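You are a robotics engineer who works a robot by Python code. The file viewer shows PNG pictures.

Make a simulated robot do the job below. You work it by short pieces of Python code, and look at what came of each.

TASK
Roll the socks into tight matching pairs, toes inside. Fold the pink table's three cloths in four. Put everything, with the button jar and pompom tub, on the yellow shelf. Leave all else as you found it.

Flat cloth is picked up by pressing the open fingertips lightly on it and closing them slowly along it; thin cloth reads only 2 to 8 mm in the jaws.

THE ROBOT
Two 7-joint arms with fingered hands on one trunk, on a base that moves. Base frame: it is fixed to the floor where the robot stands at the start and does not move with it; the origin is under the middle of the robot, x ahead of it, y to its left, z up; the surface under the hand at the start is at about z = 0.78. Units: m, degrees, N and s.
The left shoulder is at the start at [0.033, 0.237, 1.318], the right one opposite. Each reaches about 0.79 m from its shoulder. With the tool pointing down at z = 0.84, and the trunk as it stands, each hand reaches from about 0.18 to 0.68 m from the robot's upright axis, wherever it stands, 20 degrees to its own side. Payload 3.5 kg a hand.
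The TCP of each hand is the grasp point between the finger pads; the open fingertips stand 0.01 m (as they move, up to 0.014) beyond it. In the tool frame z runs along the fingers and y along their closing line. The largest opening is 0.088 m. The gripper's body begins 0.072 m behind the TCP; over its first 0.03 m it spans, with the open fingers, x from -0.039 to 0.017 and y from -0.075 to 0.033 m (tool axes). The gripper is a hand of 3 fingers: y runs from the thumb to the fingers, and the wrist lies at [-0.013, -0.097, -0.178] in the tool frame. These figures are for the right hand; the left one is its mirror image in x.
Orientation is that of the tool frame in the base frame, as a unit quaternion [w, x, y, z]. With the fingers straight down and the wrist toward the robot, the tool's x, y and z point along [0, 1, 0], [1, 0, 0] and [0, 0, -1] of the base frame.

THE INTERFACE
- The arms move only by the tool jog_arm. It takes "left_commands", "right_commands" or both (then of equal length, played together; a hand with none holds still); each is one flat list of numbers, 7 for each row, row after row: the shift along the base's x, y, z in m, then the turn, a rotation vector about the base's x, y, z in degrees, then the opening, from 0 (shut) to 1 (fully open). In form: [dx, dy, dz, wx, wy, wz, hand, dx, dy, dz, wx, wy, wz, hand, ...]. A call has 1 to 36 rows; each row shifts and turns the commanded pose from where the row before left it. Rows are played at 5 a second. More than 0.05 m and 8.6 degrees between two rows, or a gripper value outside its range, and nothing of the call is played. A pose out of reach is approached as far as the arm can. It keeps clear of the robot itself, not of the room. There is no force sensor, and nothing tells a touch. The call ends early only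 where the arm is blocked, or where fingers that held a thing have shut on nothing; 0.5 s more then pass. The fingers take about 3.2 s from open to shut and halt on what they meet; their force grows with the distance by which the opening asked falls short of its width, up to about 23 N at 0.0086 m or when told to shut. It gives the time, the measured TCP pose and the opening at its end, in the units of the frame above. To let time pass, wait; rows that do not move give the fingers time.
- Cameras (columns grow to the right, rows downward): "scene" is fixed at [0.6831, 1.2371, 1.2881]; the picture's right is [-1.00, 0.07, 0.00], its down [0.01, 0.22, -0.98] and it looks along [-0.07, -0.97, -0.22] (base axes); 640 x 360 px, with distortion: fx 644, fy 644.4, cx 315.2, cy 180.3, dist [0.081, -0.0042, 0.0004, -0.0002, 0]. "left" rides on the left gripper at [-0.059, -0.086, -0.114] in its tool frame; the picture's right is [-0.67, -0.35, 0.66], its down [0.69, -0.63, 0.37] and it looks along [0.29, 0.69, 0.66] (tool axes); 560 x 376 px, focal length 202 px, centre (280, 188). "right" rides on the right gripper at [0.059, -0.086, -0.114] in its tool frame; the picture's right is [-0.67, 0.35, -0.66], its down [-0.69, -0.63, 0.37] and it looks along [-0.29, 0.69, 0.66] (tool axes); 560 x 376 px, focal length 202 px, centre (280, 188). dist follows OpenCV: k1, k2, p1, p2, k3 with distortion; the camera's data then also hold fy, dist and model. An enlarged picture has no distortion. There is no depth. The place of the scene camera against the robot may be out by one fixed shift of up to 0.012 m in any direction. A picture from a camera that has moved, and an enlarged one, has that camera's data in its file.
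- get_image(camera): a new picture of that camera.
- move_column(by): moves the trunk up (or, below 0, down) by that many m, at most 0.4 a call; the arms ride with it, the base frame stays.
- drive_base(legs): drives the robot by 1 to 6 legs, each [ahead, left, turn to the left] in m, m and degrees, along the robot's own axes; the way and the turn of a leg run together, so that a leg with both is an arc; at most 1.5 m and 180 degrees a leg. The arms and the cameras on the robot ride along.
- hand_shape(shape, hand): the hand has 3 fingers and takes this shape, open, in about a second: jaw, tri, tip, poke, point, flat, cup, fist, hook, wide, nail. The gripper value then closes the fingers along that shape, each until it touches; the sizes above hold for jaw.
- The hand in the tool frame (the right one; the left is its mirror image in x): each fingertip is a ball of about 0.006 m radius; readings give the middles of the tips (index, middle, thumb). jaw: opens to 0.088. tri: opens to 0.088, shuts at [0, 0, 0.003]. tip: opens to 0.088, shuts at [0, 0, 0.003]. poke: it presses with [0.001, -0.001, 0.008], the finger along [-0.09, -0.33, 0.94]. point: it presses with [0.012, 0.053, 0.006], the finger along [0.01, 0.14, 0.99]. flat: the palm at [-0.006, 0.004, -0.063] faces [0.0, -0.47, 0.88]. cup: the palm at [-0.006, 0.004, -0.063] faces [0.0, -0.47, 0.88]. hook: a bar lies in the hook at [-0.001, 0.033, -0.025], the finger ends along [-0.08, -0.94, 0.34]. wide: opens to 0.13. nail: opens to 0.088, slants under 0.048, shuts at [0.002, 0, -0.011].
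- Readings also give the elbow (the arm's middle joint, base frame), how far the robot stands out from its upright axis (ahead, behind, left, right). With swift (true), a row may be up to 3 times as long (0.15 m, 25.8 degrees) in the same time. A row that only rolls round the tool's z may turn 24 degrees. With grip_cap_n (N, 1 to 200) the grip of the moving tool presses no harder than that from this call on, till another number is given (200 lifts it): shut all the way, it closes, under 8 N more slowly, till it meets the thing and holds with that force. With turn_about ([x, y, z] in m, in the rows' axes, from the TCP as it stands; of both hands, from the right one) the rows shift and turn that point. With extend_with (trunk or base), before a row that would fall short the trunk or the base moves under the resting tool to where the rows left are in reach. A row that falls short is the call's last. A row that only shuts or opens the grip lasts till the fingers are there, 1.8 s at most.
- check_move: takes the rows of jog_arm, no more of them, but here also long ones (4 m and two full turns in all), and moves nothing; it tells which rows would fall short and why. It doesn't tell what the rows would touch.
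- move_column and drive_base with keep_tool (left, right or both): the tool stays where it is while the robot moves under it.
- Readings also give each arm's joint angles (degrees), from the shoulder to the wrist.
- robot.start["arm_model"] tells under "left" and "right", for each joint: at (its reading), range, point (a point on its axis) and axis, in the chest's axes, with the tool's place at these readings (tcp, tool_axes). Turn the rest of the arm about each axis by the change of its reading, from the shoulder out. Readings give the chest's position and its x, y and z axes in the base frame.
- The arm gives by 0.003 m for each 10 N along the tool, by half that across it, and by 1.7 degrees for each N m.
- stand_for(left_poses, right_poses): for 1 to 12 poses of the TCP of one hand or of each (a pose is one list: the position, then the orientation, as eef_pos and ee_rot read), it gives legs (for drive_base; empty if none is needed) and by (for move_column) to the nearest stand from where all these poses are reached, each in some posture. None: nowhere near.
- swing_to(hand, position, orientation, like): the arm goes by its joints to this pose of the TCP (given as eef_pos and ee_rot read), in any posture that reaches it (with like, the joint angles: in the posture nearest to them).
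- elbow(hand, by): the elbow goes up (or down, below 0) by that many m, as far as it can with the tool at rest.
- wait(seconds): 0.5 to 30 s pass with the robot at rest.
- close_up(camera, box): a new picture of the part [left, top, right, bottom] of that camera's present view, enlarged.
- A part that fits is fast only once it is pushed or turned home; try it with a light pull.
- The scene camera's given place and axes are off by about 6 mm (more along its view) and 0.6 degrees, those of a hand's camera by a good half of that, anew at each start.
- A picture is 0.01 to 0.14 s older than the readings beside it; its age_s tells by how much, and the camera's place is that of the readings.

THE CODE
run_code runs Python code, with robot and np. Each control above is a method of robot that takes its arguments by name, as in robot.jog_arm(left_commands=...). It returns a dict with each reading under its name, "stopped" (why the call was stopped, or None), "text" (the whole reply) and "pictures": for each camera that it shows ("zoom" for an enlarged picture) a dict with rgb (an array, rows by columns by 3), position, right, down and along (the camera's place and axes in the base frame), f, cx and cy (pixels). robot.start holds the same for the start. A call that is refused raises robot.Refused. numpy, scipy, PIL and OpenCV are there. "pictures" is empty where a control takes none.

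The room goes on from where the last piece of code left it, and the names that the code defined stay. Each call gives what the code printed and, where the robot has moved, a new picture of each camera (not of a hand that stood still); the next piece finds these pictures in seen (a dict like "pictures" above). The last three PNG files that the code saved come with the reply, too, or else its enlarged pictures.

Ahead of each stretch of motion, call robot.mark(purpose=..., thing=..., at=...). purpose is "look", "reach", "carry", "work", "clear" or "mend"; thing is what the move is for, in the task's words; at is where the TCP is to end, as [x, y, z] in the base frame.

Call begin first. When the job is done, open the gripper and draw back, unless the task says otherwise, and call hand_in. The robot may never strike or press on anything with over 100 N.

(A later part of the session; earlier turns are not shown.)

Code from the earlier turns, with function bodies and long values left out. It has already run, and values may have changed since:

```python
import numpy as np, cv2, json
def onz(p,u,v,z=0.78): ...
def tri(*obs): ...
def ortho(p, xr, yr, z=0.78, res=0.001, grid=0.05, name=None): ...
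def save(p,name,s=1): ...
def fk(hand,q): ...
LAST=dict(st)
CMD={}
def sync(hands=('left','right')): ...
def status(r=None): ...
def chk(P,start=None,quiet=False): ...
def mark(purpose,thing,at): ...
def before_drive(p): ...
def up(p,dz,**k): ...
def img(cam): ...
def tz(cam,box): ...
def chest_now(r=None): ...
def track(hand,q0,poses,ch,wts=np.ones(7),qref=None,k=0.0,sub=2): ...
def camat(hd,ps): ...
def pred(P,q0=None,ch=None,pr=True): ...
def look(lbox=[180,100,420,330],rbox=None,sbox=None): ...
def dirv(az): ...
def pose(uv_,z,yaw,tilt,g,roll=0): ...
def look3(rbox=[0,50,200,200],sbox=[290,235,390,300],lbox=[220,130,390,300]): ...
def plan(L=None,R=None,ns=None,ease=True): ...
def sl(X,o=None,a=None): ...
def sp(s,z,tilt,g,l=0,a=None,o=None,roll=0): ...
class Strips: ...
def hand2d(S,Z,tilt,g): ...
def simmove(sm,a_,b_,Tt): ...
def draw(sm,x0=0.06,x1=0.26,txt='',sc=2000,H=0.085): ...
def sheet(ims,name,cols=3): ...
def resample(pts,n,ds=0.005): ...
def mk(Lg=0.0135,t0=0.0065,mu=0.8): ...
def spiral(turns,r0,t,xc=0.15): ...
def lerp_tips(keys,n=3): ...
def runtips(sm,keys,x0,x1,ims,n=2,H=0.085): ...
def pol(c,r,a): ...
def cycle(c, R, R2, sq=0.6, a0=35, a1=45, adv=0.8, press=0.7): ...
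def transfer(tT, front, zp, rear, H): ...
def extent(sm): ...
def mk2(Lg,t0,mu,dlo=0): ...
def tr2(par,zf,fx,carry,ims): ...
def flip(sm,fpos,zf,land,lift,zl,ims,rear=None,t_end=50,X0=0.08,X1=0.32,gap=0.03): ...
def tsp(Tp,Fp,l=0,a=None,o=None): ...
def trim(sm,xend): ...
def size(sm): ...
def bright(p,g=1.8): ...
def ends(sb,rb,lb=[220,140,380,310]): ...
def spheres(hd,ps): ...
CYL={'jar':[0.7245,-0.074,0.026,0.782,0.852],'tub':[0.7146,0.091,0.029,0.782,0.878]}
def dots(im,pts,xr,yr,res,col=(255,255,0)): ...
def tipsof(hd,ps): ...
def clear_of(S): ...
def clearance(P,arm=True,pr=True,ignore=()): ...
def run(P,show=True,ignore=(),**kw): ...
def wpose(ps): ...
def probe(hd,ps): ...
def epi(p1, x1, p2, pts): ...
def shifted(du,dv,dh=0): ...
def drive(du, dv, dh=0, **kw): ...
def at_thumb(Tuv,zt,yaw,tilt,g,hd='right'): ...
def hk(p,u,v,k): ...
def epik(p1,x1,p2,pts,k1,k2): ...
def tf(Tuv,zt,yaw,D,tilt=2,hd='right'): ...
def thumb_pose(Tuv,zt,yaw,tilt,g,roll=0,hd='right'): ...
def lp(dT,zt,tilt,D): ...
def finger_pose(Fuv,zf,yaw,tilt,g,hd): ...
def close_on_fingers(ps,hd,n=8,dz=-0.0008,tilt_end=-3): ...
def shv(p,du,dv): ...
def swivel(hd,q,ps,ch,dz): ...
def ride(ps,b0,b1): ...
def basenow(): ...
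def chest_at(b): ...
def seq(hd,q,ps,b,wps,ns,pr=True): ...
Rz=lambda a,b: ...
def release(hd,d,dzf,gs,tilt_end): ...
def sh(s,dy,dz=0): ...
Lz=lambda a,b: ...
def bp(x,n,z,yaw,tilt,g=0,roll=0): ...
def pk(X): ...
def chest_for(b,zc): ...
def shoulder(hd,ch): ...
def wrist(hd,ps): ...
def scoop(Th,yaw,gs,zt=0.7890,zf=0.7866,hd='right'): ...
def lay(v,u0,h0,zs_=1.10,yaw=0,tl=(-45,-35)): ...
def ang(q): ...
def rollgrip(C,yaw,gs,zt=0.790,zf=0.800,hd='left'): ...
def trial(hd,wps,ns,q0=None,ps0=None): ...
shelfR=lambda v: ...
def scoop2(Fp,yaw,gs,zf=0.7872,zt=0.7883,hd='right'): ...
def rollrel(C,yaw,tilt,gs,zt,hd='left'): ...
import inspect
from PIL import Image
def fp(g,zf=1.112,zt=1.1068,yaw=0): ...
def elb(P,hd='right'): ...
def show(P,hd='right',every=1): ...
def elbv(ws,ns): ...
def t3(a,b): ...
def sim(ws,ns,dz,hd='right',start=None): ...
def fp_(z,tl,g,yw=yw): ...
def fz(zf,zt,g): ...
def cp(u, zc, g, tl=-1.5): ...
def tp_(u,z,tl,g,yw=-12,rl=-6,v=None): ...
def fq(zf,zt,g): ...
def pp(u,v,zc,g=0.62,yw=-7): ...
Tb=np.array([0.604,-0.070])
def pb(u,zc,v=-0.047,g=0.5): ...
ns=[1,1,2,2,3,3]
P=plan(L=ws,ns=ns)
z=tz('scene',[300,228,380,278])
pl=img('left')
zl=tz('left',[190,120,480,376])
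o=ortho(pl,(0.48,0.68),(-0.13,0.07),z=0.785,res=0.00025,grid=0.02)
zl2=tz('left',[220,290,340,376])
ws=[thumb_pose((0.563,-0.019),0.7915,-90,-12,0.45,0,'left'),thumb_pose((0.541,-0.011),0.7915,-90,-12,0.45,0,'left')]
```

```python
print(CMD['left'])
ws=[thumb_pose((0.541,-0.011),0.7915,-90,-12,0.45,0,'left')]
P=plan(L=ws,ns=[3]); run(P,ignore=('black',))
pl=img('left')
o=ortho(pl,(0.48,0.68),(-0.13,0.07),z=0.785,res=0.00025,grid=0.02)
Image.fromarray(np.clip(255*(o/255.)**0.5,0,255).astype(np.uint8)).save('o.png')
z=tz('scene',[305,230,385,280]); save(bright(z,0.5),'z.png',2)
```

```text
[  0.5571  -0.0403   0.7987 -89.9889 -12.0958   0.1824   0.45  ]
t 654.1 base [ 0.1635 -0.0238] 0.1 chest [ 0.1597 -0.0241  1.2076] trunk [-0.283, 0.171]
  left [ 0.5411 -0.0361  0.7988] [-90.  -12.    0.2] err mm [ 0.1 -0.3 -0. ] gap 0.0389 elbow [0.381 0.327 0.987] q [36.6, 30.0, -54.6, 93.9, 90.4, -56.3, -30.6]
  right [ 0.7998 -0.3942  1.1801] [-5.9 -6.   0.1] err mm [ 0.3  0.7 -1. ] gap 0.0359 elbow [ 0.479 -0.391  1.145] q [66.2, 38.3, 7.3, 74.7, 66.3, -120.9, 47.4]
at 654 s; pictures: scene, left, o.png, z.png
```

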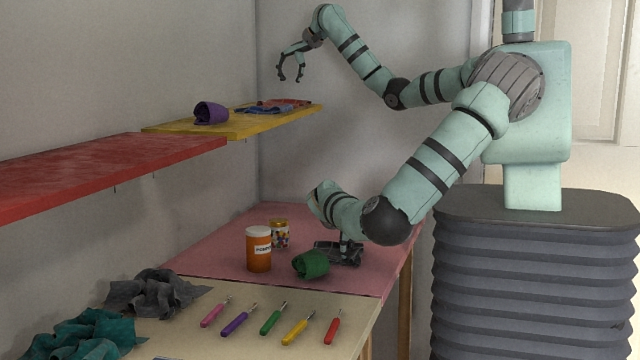

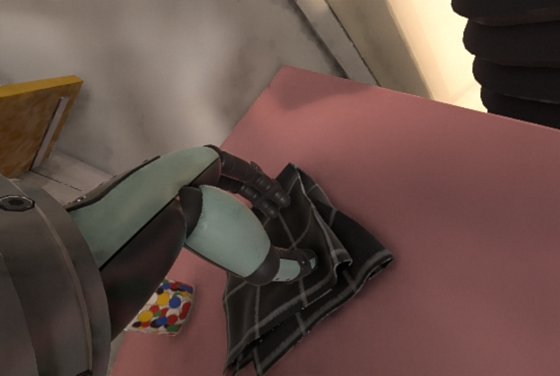

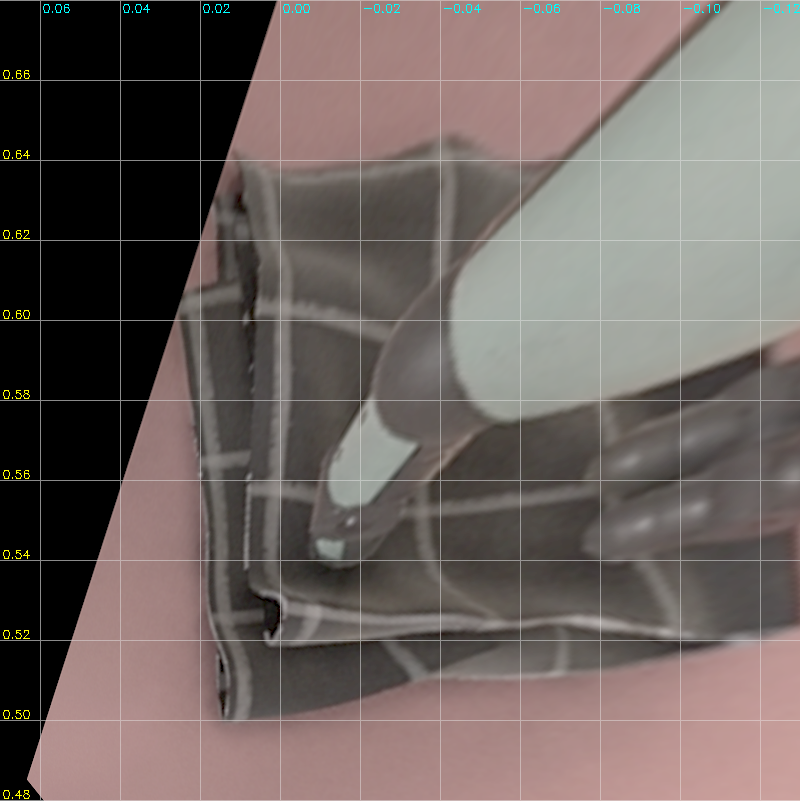

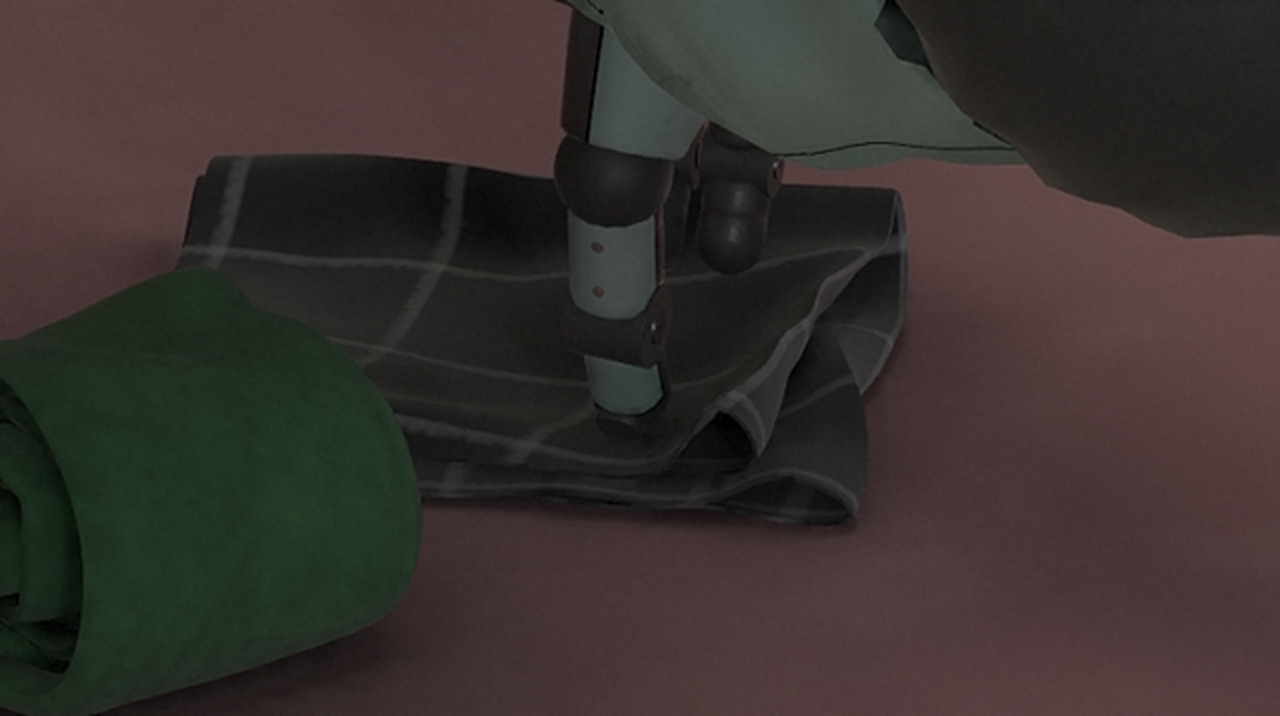

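```python
for x,y in [(285,66),(370,85),(450,103),(555,124)]: print(np.round(onz(pl,x,y,0.782),4))
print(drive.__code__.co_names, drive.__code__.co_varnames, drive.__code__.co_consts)
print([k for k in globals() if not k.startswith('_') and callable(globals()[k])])
```

```text
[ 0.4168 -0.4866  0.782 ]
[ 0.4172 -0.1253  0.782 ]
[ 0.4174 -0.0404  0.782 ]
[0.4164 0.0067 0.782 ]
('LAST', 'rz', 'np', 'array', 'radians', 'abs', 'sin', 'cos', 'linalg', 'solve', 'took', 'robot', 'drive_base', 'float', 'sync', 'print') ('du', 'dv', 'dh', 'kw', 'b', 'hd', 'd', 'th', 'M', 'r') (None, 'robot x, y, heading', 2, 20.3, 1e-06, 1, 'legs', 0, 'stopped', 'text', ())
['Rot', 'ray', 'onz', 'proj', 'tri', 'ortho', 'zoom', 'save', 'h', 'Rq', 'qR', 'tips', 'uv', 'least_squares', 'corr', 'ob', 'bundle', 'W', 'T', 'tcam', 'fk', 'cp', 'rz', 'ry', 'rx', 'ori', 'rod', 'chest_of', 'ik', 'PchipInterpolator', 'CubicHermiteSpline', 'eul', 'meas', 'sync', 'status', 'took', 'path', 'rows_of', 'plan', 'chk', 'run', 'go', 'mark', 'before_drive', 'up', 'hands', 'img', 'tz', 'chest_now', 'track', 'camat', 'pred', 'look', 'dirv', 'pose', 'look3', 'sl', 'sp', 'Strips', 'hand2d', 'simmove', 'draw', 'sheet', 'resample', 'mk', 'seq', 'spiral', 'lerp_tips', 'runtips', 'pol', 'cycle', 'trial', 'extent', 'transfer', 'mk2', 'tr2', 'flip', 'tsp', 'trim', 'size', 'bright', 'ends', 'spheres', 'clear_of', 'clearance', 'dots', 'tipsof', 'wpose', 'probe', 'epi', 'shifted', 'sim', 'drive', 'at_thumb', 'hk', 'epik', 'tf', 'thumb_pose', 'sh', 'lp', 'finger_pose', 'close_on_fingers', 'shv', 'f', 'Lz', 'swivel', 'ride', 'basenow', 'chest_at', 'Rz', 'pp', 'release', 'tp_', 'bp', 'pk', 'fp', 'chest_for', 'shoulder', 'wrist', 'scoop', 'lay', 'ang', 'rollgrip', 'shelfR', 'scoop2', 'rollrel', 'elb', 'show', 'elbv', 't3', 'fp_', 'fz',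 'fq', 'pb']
at 654 s; pictures: none, as the robot has not moved
```

```python
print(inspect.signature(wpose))
for yw,tl,u in [(0,-42,0.39),(-20,-42,0.39),(-20,-35,0.39),(-30,-40,0.39)]:
    ps=[pose((u,-0.045),0.785,yw,tl,0.4),pose((0.44,-0.045),0.80,yw,tl,0.2)]
    L=[list(map(float,np.concatenate(wpose(p)))) if isinstance(wpose(p),tuple) else list(map(float,wpose(p))) for p in ps]
    r=robot.stand_for(left_poses=L); print(yw,tl,r['text'][:300])
```

```text
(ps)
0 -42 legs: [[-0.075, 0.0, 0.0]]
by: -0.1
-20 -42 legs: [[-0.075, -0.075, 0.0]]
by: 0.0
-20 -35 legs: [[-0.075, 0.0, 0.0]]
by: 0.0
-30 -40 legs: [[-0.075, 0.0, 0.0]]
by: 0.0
at 654 s; pictures: scene
```

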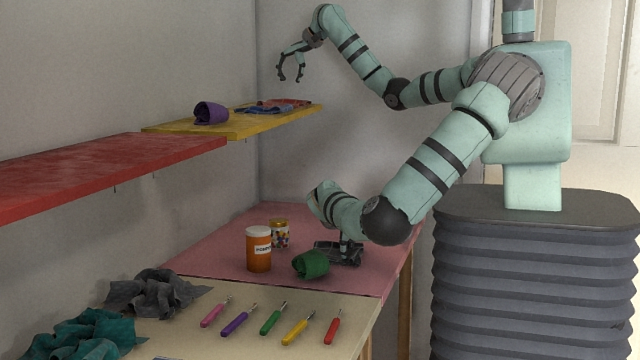

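```python
def pb(u,zc,v=-0.042,g=0.5,yw=-90): return pose((u,v),zc+0.0025,yw,0,g)
ws=[pb(0.556,0.802),pb(0.563,0.7876),pb(0.563,0.7876),pb(0.443,0.7876,yw=-101)]
ns=[2,2,1,8]
print(np.round(tipsof('left',ws[-1]),4))
mark('carry','black cloth',ws[-1])
P=plan(L=ws,ns=ns); pred(P); clearance(P,ignore=('black',)); chk(P)
run(P,ignore=('black',))
pl=img('left')
o=ortho(pl,(0.36,0.56),(-0.13,0.07),z=0.785,res=0.00025,grid=0.02)
Image.fromarray(np.clip(255*(o/255.)**0.5,0,255).astype(np.uint8)).save('o.png')
z=tz('scene',[345,235,425,285]); save(bright(z,0.5),'z.png',2)
```

```text
[[ 0.4308 -0.0681  0.7871]
 [ 0.4485 -0.0716  0.7871]
 [ 0.4483 -0.0145  0.7881]]
left end q [ 38.  30. -67. 107.  78. -67. -12.] max err 0.0 elbow end [0.39 0.32 0.99] elbow v min 0.294 z min 0.988 wrist end [0.47 0.05 0.97]
left clear {'black': (-0.012, 6), 'table(body)': (0.039, 3)} elbow end [0.39 0.32 0.99] q [ 38.  30. -67. 107.  78. -67. -12.] ikerr 0.0
left 13 rows, max step 0.0211 6.5
every row is in reach
t 657.2 base [ 0.1635 -0.0238] 0.1 chest [ 0.1593 -0.0243  1.2077] trunk [-0.283, 0.171]
  left [ 0.4435 -0.0419  0.7919] [-100.9    0.2    0.2] err mm [0.5 0.1 1.8] gap 0.0435 elbow [0.387 0.326 0.991] q [38.8, 30.6, -67.1, 108.4, 77.4, -67.1, -10.7]
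  right [ 0.7998 -0.3943  1.1801] [-5.9 -6.   0.1] err mm [ 0.2  0.6 -1. ] gap 0.0359 elbow [ 0.479 -0.391  1.145] q [66.2, 38.3, 7.2, 74.7, 66.3, -120.8, 47.3]
at 657 s; pictures: scene, left, o.png, z.png
```

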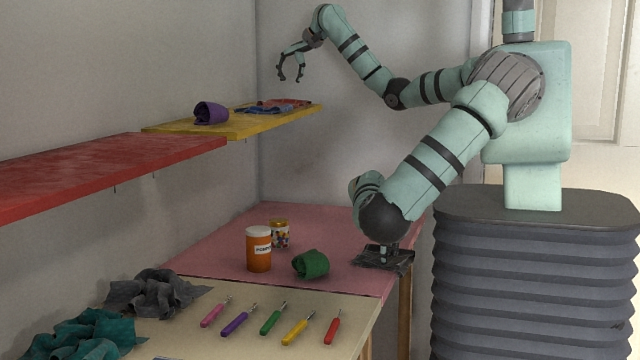

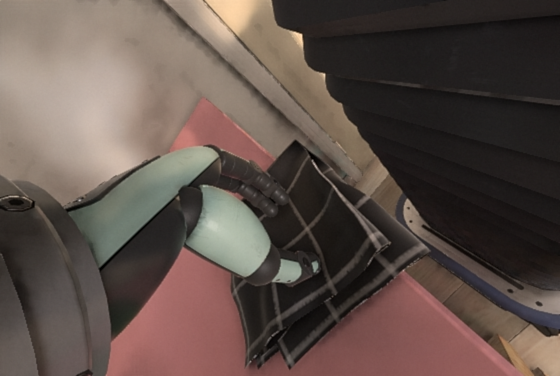

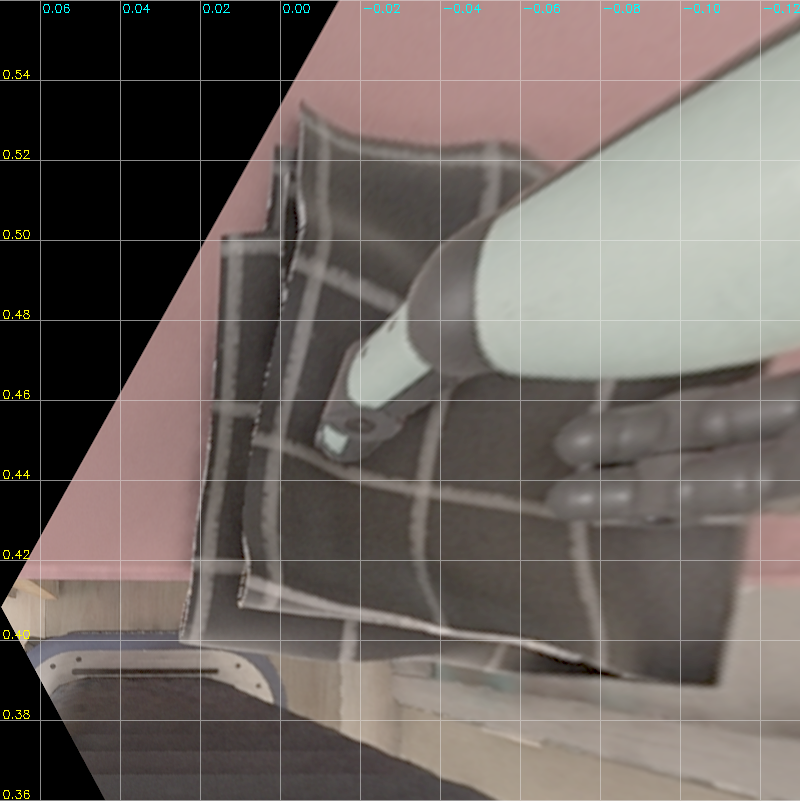

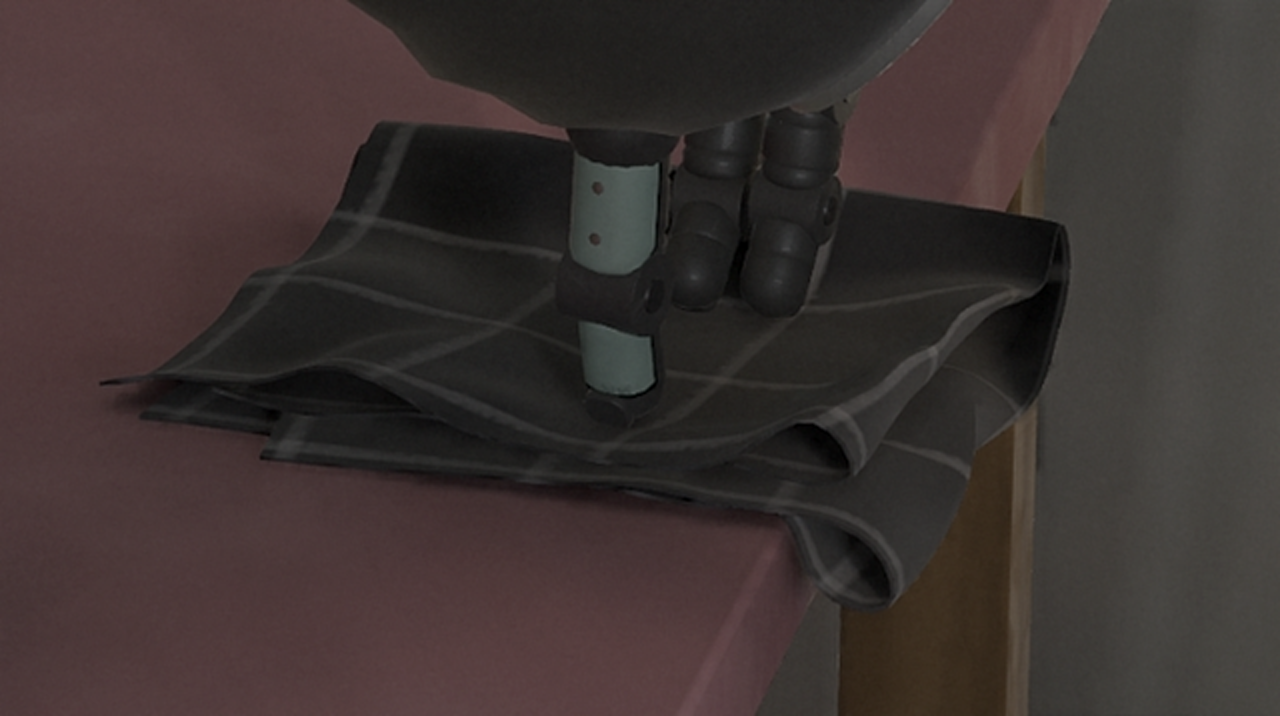

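```python
ws=[up(CMD['left'],0.04,yaw=-97)]
mark('reach','black cloth',pose((0.45,-0.047),0.80,-7,-45,0))
P=plan(L=ws,ns=[2])
try: run(P,ignore=('black',),show=False)
except RuntimeError as e: print(e); 
if CMD['left'][2]<0.82: run(plan(L=ws,ns=[2]),ignore=('black',),show=False)
drive(-0.21,0.0); status()
CYL['black']=[0.46,-0.047,0.07,0.782,0.80]
```

```text
t 660.4 base [-0.0482 -0.0243] 0.4 chest [-0.0499 -0.0255  1.2073] trunk [-0.283, 0.172]
  left [ 0.234  -0.0417  0.83  ] [-97.    0.1   0.1] err mm [0. 0. 0.] gap 0.044 elbow [0.184 0.332 1.   ] q [40.3, 32.2, -64.8, 115.4, 77.0, -71.7, 0.0]
  right [ 0.5921 -0.3934  1.1804] [-5.7 -6.   0.1] err mm [0. 0. 0.] gap 0.0359 elbow [ 0.273 -0.392  1.145] q [66.3, 38.3, 7.2, 74.5, 66.2, -120.8, 47.3]
at 660 s; pictures: scene, right, left
```

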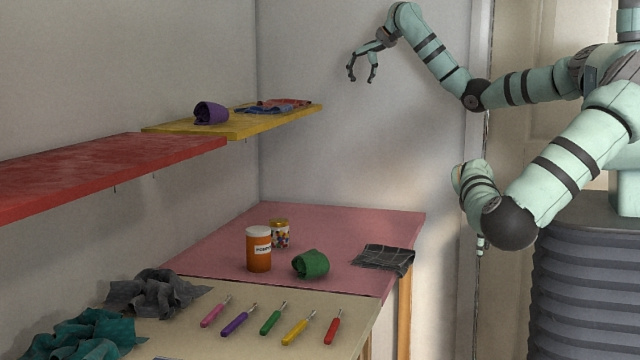

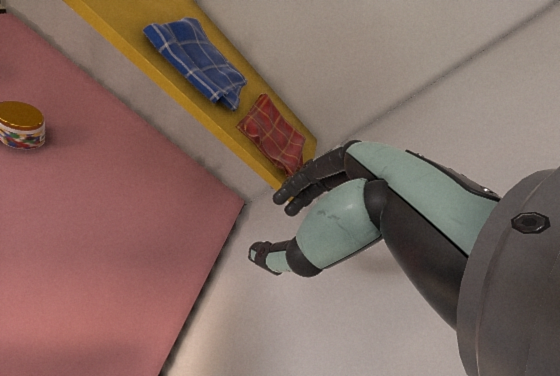

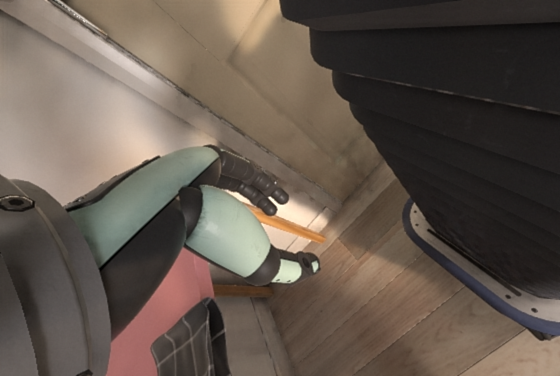

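```python
V=-0.046; yw=-7
def two(F,Th,yw=yw,hd='left',vF=None):
    # pose from finger (u,z) and thumb (u,z), fingers' middle on v=V
    d=np.hypot(F[0]-Th[0],F[1]-Th[1]); tl=-np.degrees(np.arctan2(F[1]-Th[1]+0.001,F[0]-Th[0]))
    g=max(0,(d-0.013)/0.087)
    return finger_pose((F[0],V if vF is None else vF),F[1],yw,tl,g,hd)
pre=two((0.425,0.818),(0.375,0.762))
ws=[pose((0.32,-0.04),0.835,-55,-12,0.6),pose((0.375,-0.04),0.81,-18,-36,0.7),pre]
print(np.round(pre,3),np.round(tipsof('left',pre),4))
ns=[7,6,3]
P=plan(L=ws,ns=ns); r=pred(P); clearance(P); chk(P)
W_=np.array([x[2][5] for x in r['left']]); print('wrist u min',W_[:,0].min()); print([np.round(x[0]).tolist() for x in r['left'][::3]])
```

```text
[  0.398  -0.045   0.792  -7.    -48.743   0.      0.713] [[ 0.4239 -0.0549  0.818 ]
 [ 0.4261 -0.0371  0.818 ]
 [ 0.3751 -0.0419  0.7624]]
left end q [  -3.  -10.  -33.   81. -104.  -31.  110.] max err 0.0 elbow end [-0.03  0.15  0.91] elbow v min 0.138 z min 0.903 wrist end [ 0.2  -0.01  0.84]
left clear {'black': (0.012, 15)} elbow end [-0.03  0.15  0.91] q [  -3.  -10.  -33.   81. -104.  -31.  110.] ikerr 0.0
left 16 rows, max step 0.015 7.9
every row is in reach
wrist u min 0.20247132959419195
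[[39.0, 32.0, -64.0, 115.0, 75.0, -70.0, 1.0], [33.0, 32.0, -58.0, 114.0, 63.0, -66.0, 13.0], [24.0, 26.0, -50.0, 114.0, 42.0, -64.0, 27.0], [11.0, 16.0, -44.0, 111.0, 11.0, -54.0, 36.0], [-3.0, -1.0, -36.0, 100.0, -34.0, -31.0, 46.0], [-3.0, -10.0, -33.0, 81.0, -104.0, -31.0, 110.0]]
at 660 s; pictures: scene
```

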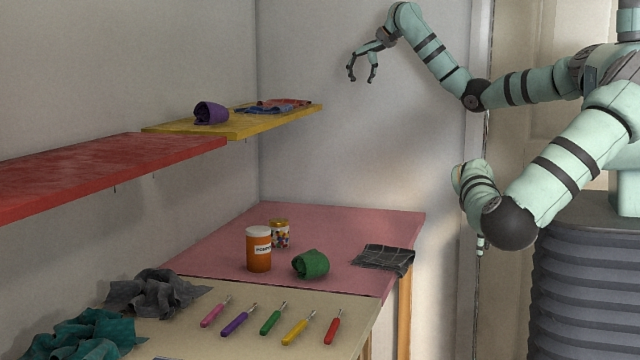

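```python
b=np.array([-0.0482,-0.0243])
def bell(p,b=b):
    d=np.abs(p[:2]-b)-np.array([0.18,0.20])+0.06
    h_=np.linalg.norm(np.maximum(d,0))+min(max(d),0)-0.06
    return np.hypot(max(h_,0),max(p[2]-1.0,0)) if (h_>0 or p[2]>1.0) else max(h_,p[2]-1.0)
def armbell(r,b=b):
    m=9
    for x in r:
        J=x[2]
        for a_,b_,rad in [(J[2],J[3],0.06),(J[3],J[5],0.05),(J[5],J[6],0.045)]:
            for t in np.linspace(0,1,8): m=min(m,bell(a_+(b_-a_)*t,b)-rad)
    return m
print('now',armbell(pred(plan(L=[CMD['left']],ns=[1]),pr=False)['left']))
for yw_ in [-7,-20,-30]:
  for tl in [-25,-35,-45]:
    for rl in [0,-15,-30]:
        e=pose((0.405,-0.045),0.785,yw_,tl,0.5,rl)
        ws=[pose((0.36,-0.04),0.84,-55,-5,0.6,rl/2),pose((0.385,-0.04),0.815,yw_-10,tl+12,0.7,rl),e]
        r=pred(plan(L=ws,ns=[7,6,3]),pr=False)['left']
        print(yw_,tl,rl,'clear %.3f'%armbell(r),np.round(r[-1][2][3],2),np.round(r[-1][0]).tolist())
```

```text
now 0.05471625258839245
-7 -25 0 clear -0.044 [0.08 0.22 0.92] [18.0, 6.0, -51.0, 90.0, -21.0, -66.0, 82.0]
-7 -25 -15 clear -0.046 [0.04 0.23 0.91] [11.0, 6.0, -41.0, 93.0, -16.0, -43.0, 67.0]
-7 -25 -30 clear -0.033 [0.03 0.23 0.91] [8.0, 7.0, -33.0, 91.0, 7.0, -26.0, 43.0]
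-7 -35 0 clear -0.074 [0.04 0.21 0.91] [11.0, 2.0, -47.0, 87.0, -45.0, -53.0, 86.0]
-7 -35 -15 clear -0.086 [-0.01  0.18  0.9 ] [1.0, -4.0, -31.0, 89.0, -36.0, -22.0, 56.0]
-7 -35 -30 clear -0.050 [0.01 0.22 0.9 ] [5.0, 3.0, -30.0, 87.0, 7.0, -9.0, 25.0]
-7 -45 0 clear -0.101 [0.01 0.18 0.91] [4.0, -4.0, -40.0, 81.0, -79.0, -40.0, 101.0]
-7 -45 -15 clear -0.125 [-0.03  0.13  0.92] [-5.0, -16.0, -18.0, 83.0, -41.0, 5.0, 31.0]
-7 -45 -30 clear -0.052 [0.01 0.22 0.9 ] [5.0, 4.0, -32.0, 81.0, 13.0, 9.0, 6.0]
-20 -25 0 clear -0.027 [0.07 0.24 0.92] [17.0, 10.0, -47.0, 93.0, -13.0, -51.0, 62.0]
-20 -25 -15 clear -0.013 [0.06 0.25 0.91] [14.0, 11.0, -39.0, 93.0, 6.0, -35.0, 43.0]
-20 -25 -30 clear 0.020 [0.08 0.28 0.92] [16.0, 16.0, -39.0, 88.0, 40.0, -22.0, 19.0]
-20 -35 0 clear -0.063 [0.02 0.21 0.9 ] [7.0, 3.0, -39.0, 90.0, -36.0, -31.0, 59.0]
-20 -35 -15 clear -0.039 [0.03 0.23 0.91] [7.0, 6.0, -34.0, 90.0, 0.0, -17.0, 28.0]
-20 -35 -30 clear 0.020 [0.07 0.28 0.92] [16.0, 18.0, -42.0, 84.0, 48.0, -5.0, -0.0]
-20 -45 0 clear -0.123 [-0.03  0.13  0.92] [-5.0, -15.0, -20.0, 84.0, -58.0, 2.0, 40.0]
-20 -45 -15 clear -0.051 [0.01 0.22 0.9 ] [5.0, 4.0, -31.0, 84.0, 2.0, 1.0, 12.0]
-20 -45 -30 clear 0.047 [0.12 0.31 0.95] [26.0, 25.0, -61.0, 79.0, 60.0, 24.0, -17.0]
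-30 -25 0 clear -0.009 [0.08 0.26 0.92] [17.0, 13.0, -45.0, 94.0, -1.0, -42.0, 44.0]
-30 -25 -15 clear 0.018 [0.08 0.28 0.92] [18.0, 16.0, -41.0, 91.0, 27.0, -31.0, 24.0]
-30 -25 -30 clear 0.041 [0.11 0.3  0.94] [23.0, 21.0, -42.0, 83.0, 72.0, -23.0, -7.0]
-30 -35 0 clear -0.041 [0.03 0.23 0.91] [8.0, 7.0, -37.0, 91.0, -14.0, -23.0, 34.0]
-30 -35 -15 clear 0.007 [0.06 0.27 0.92] [14.0, 15.0, -39.0, 88.0, 27.0, -14.0, 9.0]
-30 -35 -30 clear 0.024 [0.08 0.27 0.92] [17.0, 15.0, -35.0, 80.0, 102.0, -23.0, -50.0]
-30 -45 0 clear -0.066 [0.   0.21 0.9 ] [3.0, 1.0, -30.0, 86.0, -18.0, -2.0, 19.0]
-30 -45 -15 clear 0.010 [0.06 0.28 0.92] [15.0, 17.0, -44.0, 83.0, 33.0, 5.0, -5.0]
-30 -45 -30 clear -0.010 [0.05 0.23 0.91] [12.0, 5.0, -22.0, 73.0, 120.0, -37.0, -77.0]
at 660 s; pictures: none, as the robot has not moved
```

```python
c=CMD['left']
for du_ in [-0.03,-0.06,-0.10,-0.14]:
    P=plan(L=[up(c,0,u=c[0]+du_)],ns=[6]); print(du_); chk(P)
```

```text
-0.03
left 6 rows, max step 0.0064 0.0
every row is in reach
-0.06
left 6 rows, max step 0.0129 0.0
every row is in reach
-0.1
left 6 rows, max step 0.0215 0.0
every row is in reach
-0.14
left 6 rows, max step 0.0301 0.0
every row is in reach
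at 660 s; pictures: scene
```

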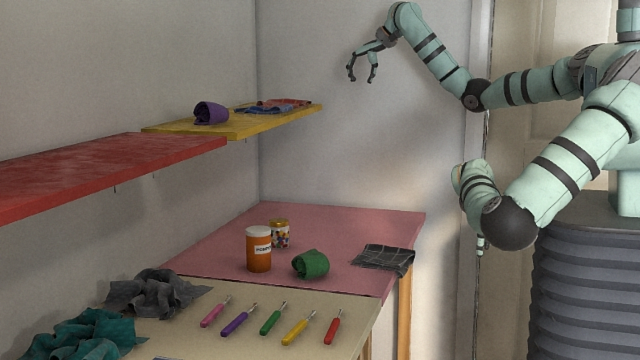

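```python
for du_ in [-0.2,-0.28]:
    P=plan(L=[up(c,0,u=c[0]+du_)],ns=[10]); print(du_); chk(P)
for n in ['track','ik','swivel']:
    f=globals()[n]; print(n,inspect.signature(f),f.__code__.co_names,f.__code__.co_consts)
```

```text
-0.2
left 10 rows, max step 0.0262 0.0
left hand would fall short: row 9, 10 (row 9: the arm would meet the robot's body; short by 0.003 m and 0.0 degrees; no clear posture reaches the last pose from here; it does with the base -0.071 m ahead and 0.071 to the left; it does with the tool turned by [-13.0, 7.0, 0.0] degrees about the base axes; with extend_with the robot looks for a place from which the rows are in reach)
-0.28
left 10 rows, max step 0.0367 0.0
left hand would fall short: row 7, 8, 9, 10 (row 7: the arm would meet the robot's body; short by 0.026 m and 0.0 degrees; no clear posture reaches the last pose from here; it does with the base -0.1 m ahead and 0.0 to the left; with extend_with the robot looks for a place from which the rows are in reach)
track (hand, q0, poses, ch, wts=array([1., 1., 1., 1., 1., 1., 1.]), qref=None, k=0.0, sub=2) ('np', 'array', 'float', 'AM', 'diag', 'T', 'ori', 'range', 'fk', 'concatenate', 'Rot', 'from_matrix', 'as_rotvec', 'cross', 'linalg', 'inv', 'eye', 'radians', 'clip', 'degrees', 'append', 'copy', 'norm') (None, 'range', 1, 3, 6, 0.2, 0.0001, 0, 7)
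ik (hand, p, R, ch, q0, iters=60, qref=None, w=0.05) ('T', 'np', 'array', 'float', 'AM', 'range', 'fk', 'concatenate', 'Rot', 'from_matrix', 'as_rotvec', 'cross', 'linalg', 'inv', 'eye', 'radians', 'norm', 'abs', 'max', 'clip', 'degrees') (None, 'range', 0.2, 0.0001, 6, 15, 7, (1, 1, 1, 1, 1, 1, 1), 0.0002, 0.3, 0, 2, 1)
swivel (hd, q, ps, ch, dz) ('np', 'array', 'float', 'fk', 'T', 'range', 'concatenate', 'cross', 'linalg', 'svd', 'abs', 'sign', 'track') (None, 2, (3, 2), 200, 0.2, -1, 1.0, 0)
at 660 s; pictures: scene
```

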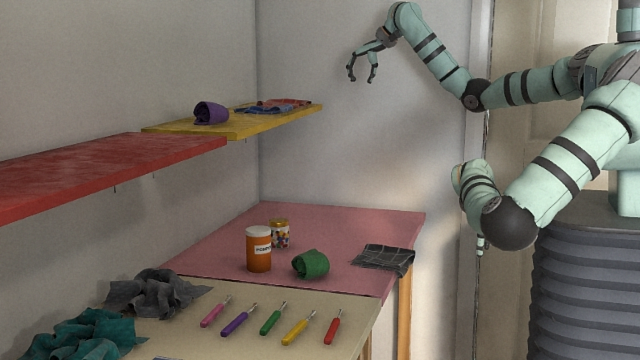

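```python
ch=chest_now(); q_=np.array(LAST['left_joint angles'])
for dz in [0.05,0.10,0.15,0.2]:
    q1=swivel('left',q_,CMD['left'],ch,dz)
    if isinstance(q1,tuple): q1=q1[0]
    for yw_,tl in [(-7,-45),(-12,-38),(-15,-30)]:
        e=pose((0.405,-0.045),0.785,yw_,tl,0.5,0)
        ws=[pose((0.36,-0.04),0.84,-55,-5,0.6,0),pose((0.385,-0.04),0.815,yw_-10,tl+12,0.7,0),e]
        r=pred(plan(L=ws,ns=[7,6,3]),q0={'left':q1},pr=False)['left']
        print(dz,np.round(r[0][2][3],2),yw_,tl,'clear %.3f'%armbell(r),np.round(r[-1][2][3],2),np.round(r[-1][0]).tolist())
```

```text
0.05 [0.23 0.34 1.05] -7 -45 clear -0.067 [0.05 0.22 0.91] [13.0, 5.0, -53.0, 82.0, -62.0, -55.0, 108.0]
0.05 [0.23 0.34 1.05] -12 -38 clear -0.046 [0.06 0.24 0.91] [15.0, 9.0, -53.0, 88.0, -45.0, -52.0, 94.0]
0.05 [0.23 0.34 1.05] -15 -30 clear -0.019 [0.09 0.25 0.92] [21.0, 13.0, -56.0, 92.0, -24.0, -57.0, 85.0]
0.1 [0.26 0.33 1.1 ] -7 -45 clear -0.043 [0.08 0.23 0.92] [19.0, 9.0, -62.0, 82.0, -52.0, -65.0, 114.0]
0.1 [0.26 0.33 1.1 ] -12 -38 clear -0.024 [0.1  0.26 0.92] [22.0, 14.0, -62.0, 88.0, -38.0, -61.0, 103.0]
0.1 [0.26 0.33 1.1 ] -15 -30 clear 0.001 [0.12 0.27 0.94] [27.0, 17.0, -64.0, 92.0, -20.0, -64.0, 95.0]
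0.15 [0.29 0.31 1.15] -7 -45 clear -0.026 [0.11 0.24 0.93] [25.0, 12.0, -69.0, 82.0, -44.0, -73.0, 120.0]
0.15 [0.29 0.31 1.15] -12 -38 clear -0.007 [0.12 0.26 0.94] [28.0, 17.0, -69.0, 88.0, -32.0, -68.0, 111.0]
0.15 [0.29 0.31 1.15] -15 -30 clear 0.017 [0.15 0.28 0.95] [33.0, 20.0, -71.0, 92.0, -16.0, -69.0, 104.0]
0.2 [0.3  0.27 1.2 ] -7 -45 clear -0.005 [0.14 0.25 0.95] [33.0, 15.0, -79.0, 82.0, -33.0, -83.0, 128.0]
0.2 [0.3  0.27 1.2 ] -12 -38 clear 0.014 [0.16 0.27 0.96] [36.0, 19.0, -80.0, 88.0, -23.0, -77.0, 121.0]
0.2 [0.3  0.27 1.2 ] -15 -30 clear 0.036 [0.19 0.28 0.98] [42.0, 22.0, -81.0, 92.0, -10.0, -76.0, 116.0]
at 660 s; pictures: none, as the robot has not moved
```

```python
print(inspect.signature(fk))
yw=-10
pre=two((0.425,0.816),(0.368,0.764),yw); print(np.round(pre,3))
ws=[pose((0.36,-0.04),0.84,-55,-5,0.6,0),pose((0.385,-0.04),0.815,yw-10,-30,0.7,0),pre]
r=pred(plan(L=ws,ns=[7,6,3]),pr=False)['left']; qe=r[-1][0]
for dz in [0.05,0.1,0.15,0.2,0.25]:
    q1=swivel('left',qe,pre,ch,dz)
    o=fk('left',q1,ch); 
    rr=track('left',q1,[pre],ch)
    print(dz,np.round(q1).tolist(),np.round(rr[0][2][3],3),'clear %.3f'%armbell(rr))
print([np.shape(x) for x in o])
```

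```text
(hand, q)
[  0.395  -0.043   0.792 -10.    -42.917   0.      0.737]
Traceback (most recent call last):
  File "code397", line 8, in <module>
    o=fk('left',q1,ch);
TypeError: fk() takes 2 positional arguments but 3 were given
at 660 s; pictures: none, as the robot has not moved
```

```python
o=fk('left',qe); print([np.shape(x) for x in o]); print(o[0])
for dz in [0.05,0.1,0.15,0.2,0.25]:
    q1=swivel('left',qe,pre,ch,dz)
    rr=track('left',q1,[pre],ch)
    print(dz,np.round(q1).tolist(),np.round(rr[0][2][3],3),'clear %.3f'%armbell(rr))
```

```text
[(3,), (3, 3), (7, 3), (7, 3)]
[ 0.4769 -0.0208 -0.3777]
0.05 [-11.0, -22.0, -18.0, 86.0, -127.0, -5.0, 104.0] [-0.057  0.095  0.932] clear -0.142
0.1 [-11.0, -22.0, -18.0, 86.0, -127.0, -5.0, 104.0] [-0.057  0.095  0.932] clear -0.142
0.15 [-11.0, -22.0, -18.0, 86.0, -127.0, -5.0, 104.0] [-0.057  0.095  0.932] clear -0.142
0.2 [-11.0, -22.0, -18.0, 86.0, -127.0, -5.0, 104.0] [-0.057  0.095  0.932] clear -0.142
0.25 [-11.0, -22.0, -18.0, 86.0, -127.0, -5.0, 104.0] [-0.057  0.095  0.932] clear -0.142
at 660 s; pictures: none, as the robot has not moved
```

```python
def fkw(hd,q):
    p,R,J,A=fk(hd,q); c,Rc=chest_now()
    return c+Rc@p, Rc@R, (c+J@Rc.T)
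cands=[]
for seed in [[35,17,-80,82,-30,-83,128],[45,22,-90,82,-20,-90,130],[58,28,-100,82,-5,-97,135],[70,32,-110,82,10,-100,140]]:
    rr=track('left',np.array(seed,float),[pre]*15,ch); q1=rr[-1][0]; cands.append(q1)
    print(np.round(q1).tolist(),'err %.4f'%rr[-1][1],np.round(rr[-1][2][3],3),'clear %.3f'%armbell(rr[-1:]))
for q1 in cands[1:3]:
    print('swing')
    for t in np.linspace(0,1,7):
        q=q_+(q1-q_)*t; p,R,J=fkw('left',q)
        print('  ',np.round(p,3),np.round(J[3],2),'clear %.3f'%armbell([(q,0,J)]))
```

```text
[35.0, 18.0, -81.0, 88.0, -29.0, -82.0, 126.0] err 0.0000 [0.152 0.268 0.953] clear 0.001
[41.0, 19.0, -89.0, 88.0, -20.0, -90.0, 134.0] err 0.0000 [0.181 0.265 0.972] clear 0.015
[50.0, 18.0, -99.0, 88.0, -9.0, -99.0, 145.0] err 0.0000 [0.214 0.253 0.998] clear 0.026
[58.0, 16.0, -109.0, 88.0, 3.0, -106.0, 156.0] err 0.0000 [0.24  0.233 1.025] clear 0.026
swing
   [ 0.232 -0.041  0.832] [0.18 0.33 1.  ] clear 0.054
   [ 0.262 -0.028  0.793] [0.18 0.32 0.99] clear 0.048
   [ 0.293 -0.017  0.765] [0.18 0.31 0.99] clear 0.042
   [ 0.326 -0.011  0.751] [0.18 0.3  0.98] clear 0.035
   [ 0.358 -0.011  0.75 ] [0.18 0.29 0.98] clear 0.028
   [ 0.383 -0.022  0.765] [0.18 0.28 0.98] clear 0.021
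   [ 0.395 -0.043  0.792] [0.18 0.26 0.97] clear 0.015
swing
   [ 0.232 -0.041  0.832] [0.18 0.33 1.  ] clear 0.054
   [ 0.254 -0.026  0.791] [0.19 0.32 1.  ] clear 0.048
   [ 0.281 -0.014  0.762] [0.2  0.31 1.  ] clear 0.043
   [ 0.314 -0.007  0.746] [0.2  0.29 1.  ] clear 0.038
   [ 0.348 -0.008  0.746] [0.21 0.28 1.  ] clear 0.034
   [ 0.378 -0.019  0.762] [0.21 0.27 1.  ] clear 0.031
   [ 0.395 -0.043  0.792] [0.21 0.25 1.  ] clear 0.026
at 660 s; pictures: none, as the robot has not moved
```

```python
sw=pose((0.383,-0.043),0.825,-10,-32,0.5)
for seed in [[45,22,-85,90,-5,-90,120],[52,22,-92,92,5,-97,130]]:
    rr=track('left',np.array(seed,float),[sw]*15,ch); q1=rr[-1][0]
    print(np.round(q1).tolist(),np.round(rr[-1][2][3],3),'clear %.3f'%armbell(rr[-1:]))
    for t in np.linspace(0,1,7):
        q=q_+(q1-q_)*t; p,R,J=fkw('left',q); f_=p+R@np.array([0,0.03,0.003])
        print('  ',np.round(p,3),'fingers',np.round(f_,3),'clear %.3f'%armbell([(q,0,J)]))
    st=CMD['left'].copy(); CMD['left']=sw
    ws=[two((0.420,0.822),(0.372,0.770),-10),two((0.438,0.80),(0.403,0.762),-10),two((0.422,0.789),(0.405,0.768),-10),two((0.42,0.795),(0.409,0.785),-10),pose((0.43,-0.048),0.86,-10,-25,0),pose((0.44,-0.06),1.0,-12,-15,0),pose((0.46,-0.08),1.2,-14,-20,0)]
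    ns=[2,3,2,2,3,4,6]
    r=pred(plan(L=ws,ns=ns),q0={'left':q1},pr=False)['left']; CMD['left']=st
    for i in np.cumsum(ns)-1: print('     ',np.round(r[i][0]).tolist(),np.round(r[i][2][3],2),'clear %.3f'%armbell(r[i:i+1]),'err %.4f'%r[i][1])
```

```text
[43.0, 22.0, -83.0, 102.0, -3.0, -93.0, 121.0] [0.19  0.28  0.983] clear 0.021
   [ 0.232 -0.041  0.832] fingers [ 0.228 -0.07   0.829] clear 0.054
   [ 0.255 -0.032  0.807] fingers [ 0.26  -0.061  0.8  ] clear 0.048
   [ 0.281 -0.025  0.79 ] fingers [ 0.294 -0.051  0.783] clear 0.042
   [ 0.309 -0.022  0.783] fingers [ 0.329 -0.044  0.777] clear 0.037
   [ 0.338 -0.024  0.786] fingers [ 0.363 -0.041  0.785] clear 0.031
   [ 0.364 -0.031  0.8  ] fingers [ 0.391 -0.042  0.806] clear 0.026
   [ 0.383 -0.043  0.825] fingers [ 0.41  -0.048  0.838] clear 0.021
      [41.0, 20.0, -88.0, 92.0, -21.0, -92.0, 132.0] [0.18 0.27 0.97] clear 0.009 err 0.0000
      [42.0, 17.0, -90.0, 80.0, -27.0, -88.0, 139.0] [0.18 0.25 0.97] clear 0.020 err 0.0000
      [41.0, 15.0, -90.0, 77.0, -30.0, -89.0, 142.0] [0.18 0.25 0.97] clear 0.017 err 0.0000
      [41.0, 15.0, -90.0, 78.0, -29.0, -89.0, 141.0] [0.18 0.25 0.97] clear 0.016 err 0.0000
      [47.0, 22.0, -80.0, 97.0, 1.0, -87.0, 118.0] [0.21 0.27 1.  ] clear 0.052 err 0.0000
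      [58.0, 22.0, -60.0, 108.0, 42.0, -105.0, 102.0] [0.25 0.26 1.05] clear 0.089 err 0.0000
      [80.0, 18.0, -40.0, 105.0, 70.0, -126.0, 101.0] [0.3  0.21 1.16] clear 0.139 err 0.0000
[51.0, 23.0, -91.0, 102.0, 4.0, -98.0, 131.0] [0.221 0.274 1.011] clear 0.030
   [ 0.232 -0.041  0.832] fingers [ 0.228 -0.07   0.829] clear 0.054
   [ 0.251 -0.03   0.806] fingers [ 0.255 -0.059  0.798] clear 0.049
   [ 0.275 -0.022  0.788] fingers [ 0.287 -0.048  0.779] clear 0.045
   [ 0.303 -0.018  0.78 ] fingers [ 0.323 -0.039  0.774] clear 0.042
   [ 0.333 -0.02   0.783] fingers [ 0.358 -0.036  0.782] clear 0.039
   [ 0.361 -0.028  0.798] fingers [ 0.389 -0.039  0.804] clear 0.036
   [ 0.383 -0.043  0.825] fingers [ 0.41  -0.048  0.838] clear 0.030
      [48.0, 20.0, -96.0, 92.0, -11.0, -99.0, 141.0] [0.21 0.26 0.99] clear 0.019 err 0.0000
      [48.0, 16.0, -98.0, 80.0, -17.0, -96.0, 147.0] [0.21 0.24 0.99] clear 0.033 err 0.0000
      [48.0, 15.0, -99.0, 77.0, -19.0, -96.0, 150.0] [0.2  0.24 0.98] clear 0.030 err 0.0000
      [48.0, 15.0, -99.0, 78.0, -19.0, -96.0, 149.0] [0.2  0.24 0.99] clear 0.029 err 0.0000
      [56.0, 23.0, -89.0, 97.0, 8.0, -91.0, 129.0] [0.24 0.27 1.03] clear 0.067 err 0.0000
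      [69.0, 28.0, -72.0, 109.0, 48.0, -101.0, 113.0] [0.28 0.27 1.11] clear 0.125 err 0.0000
      [90.0, 29.0, -54.0, 105.0, 76.0, -113.0, 107.0] [0.31 0.24 1.23] clear 0.169 err 0.0000
at 660 s; pictures: none, as the robot has not moved
```

```python
sw=pose((0.383,-0.043),0.84,-10,-32,0.5)
wp=wpose(sw); wp=list(map(float,np.concatenate(wp))) if isinstance(wp,tuple) else list(map(float,wp))
mark('reach','black cloth',pose((0.415,-0.047),0.79,-10,-42,0))
r=robot.swing_to(hand='left',position=wp[:3],orientation=wp[3:],like=[53,23,-91,104,6,-99,129]); LAST.update(r); print(r['stopped'])
sync(); status(); print(CMD['left'])
pl=img('left'); save(bright(pl,0.6),'l.png',2)
z=tz('scene',[345,225,445,285]); save(bright(z,0.5),'z.png',2)
```

```text
None
t 662.6 base [-0.048  -0.0244] 0.4 chest [-0.0483 -0.0257  1.2071] trunk [-0.283, 0.172]
  left [ 0.3829 -0.0432  0.84  ] [-10.  -31.9  -0.1] err mm [0. 0. 0.] gap 0.044 elbow [0.207 0.282 0.999] q [46.8, 23.8, -85.1, 105.7, 2.4, -97.7, 124.4]
  right [ 0.5931 -0.3935  1.1799] [-5.7 -6.   0.1] err mm [0. 0. 0.] gap 0.0359 elbow [ 0.273 -0.392  1.145] q [66.3, 38.3, 7.3, 74.7, 66.3, -121.0, 47.4]
[  0.3829  -0.0432   0.84   -10.0308 -31.9277  -0.1105   0.5   ]
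at 663 s; pictures: scene, left, l.png, z.png
```

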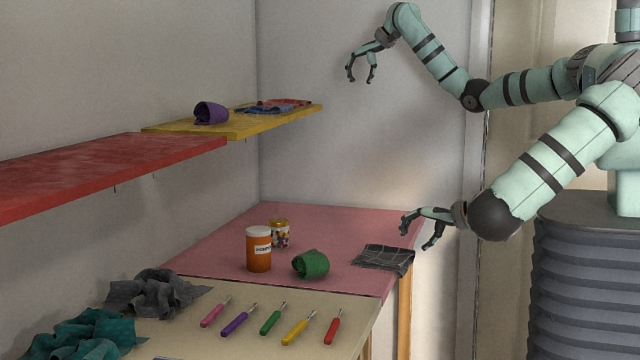

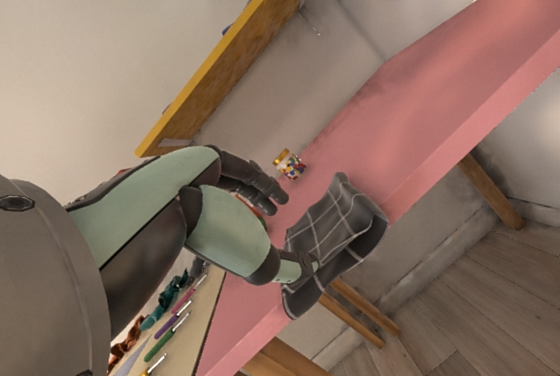

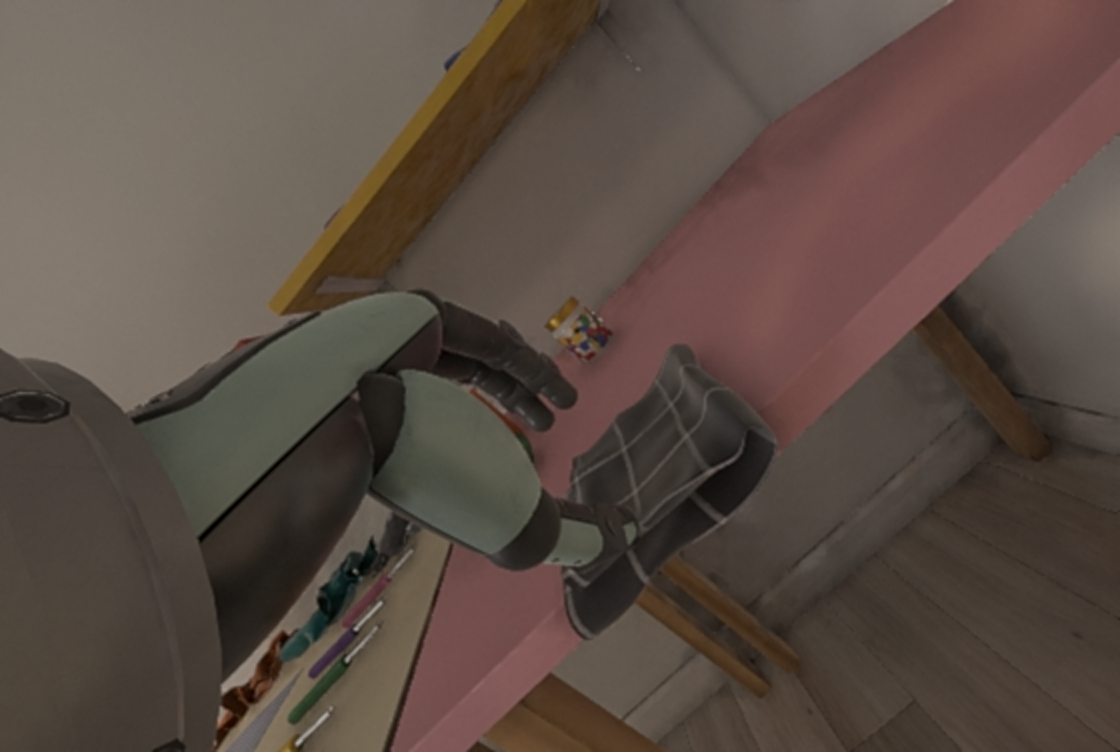

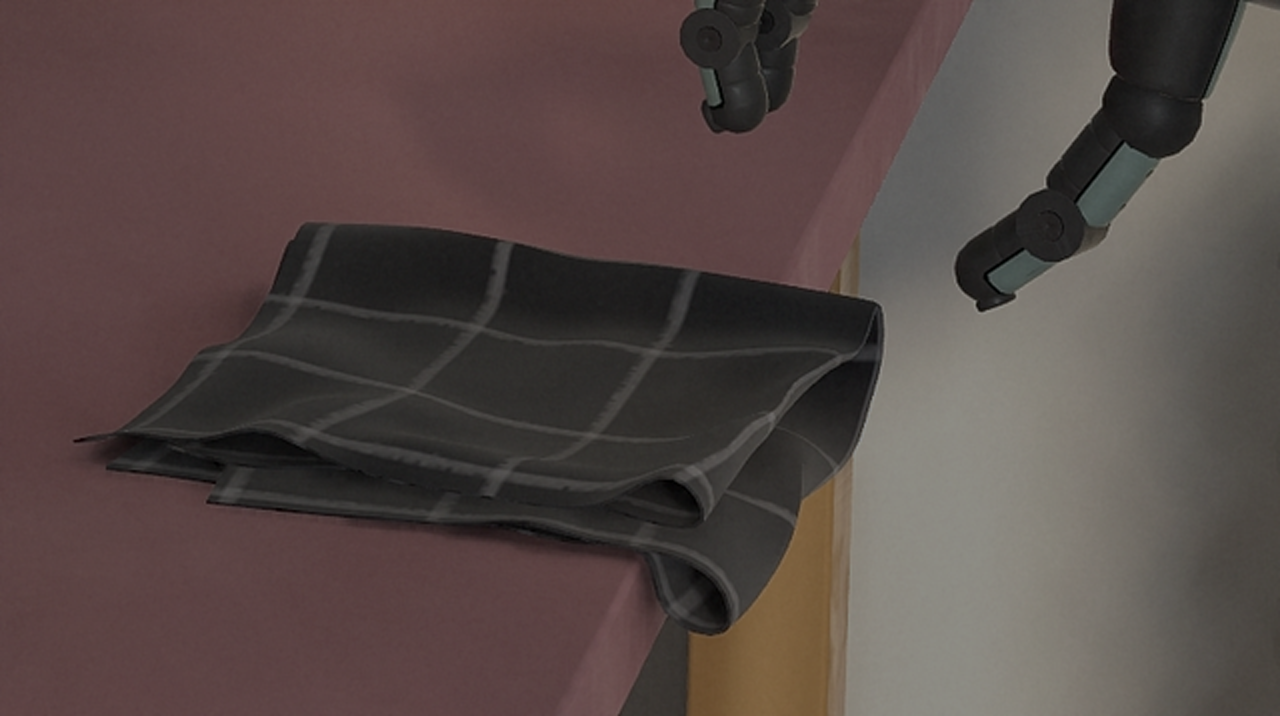

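```python
for x,y in [(755,412),(1000,185),(560,610),(440,720)]: print(np.round(onz(pl,x/2,y/2,0.782),4))
print(tri(hk(z,795,522,2),hk(pl,640,583,2))); print(tri(hk(z,840,472,2),hk(pl,722,522,2))); print(tri(hk(z,768,418,2),hk(pl,638,527,2)));print(tri(hk(z,838,353,2),hk(pl,735,460,2)))
print(tri(hk(z,588,442,2),hk(pl,637,497,2)),tri(hk(z,650,350,2),hk(pl,688,437,2)))
```

```text
[ 0.4148 -0.1006  0.782 ]
[ 0.4074 -0.2271  0.782 ]
[0.412  0.0296 0.782 ]
[0.4173 0.1218 0.782 ]
(array([ 0.3928, -0.0141,  0.7782]), [0.0005, 0.0005])
(array([ 0.3901, -0.0567,  0.774 ]), [0.0004, 0.0004])
(array([ 0.4007, -0.0301,  0.7927]), [0.0009, 0.0009])
(array([ 0.3933, -0.0788,  0.7896]), [0.0019, 0.0019])
(array([ 0.4356, -0.0319,  0.7831]), [0.0016, 0.0016]) (array([ 0.4303, -0.0723,  0.7893]), [0.0014, 0.0014])
at 663 s; pictures: none, as the robot has not moved
```

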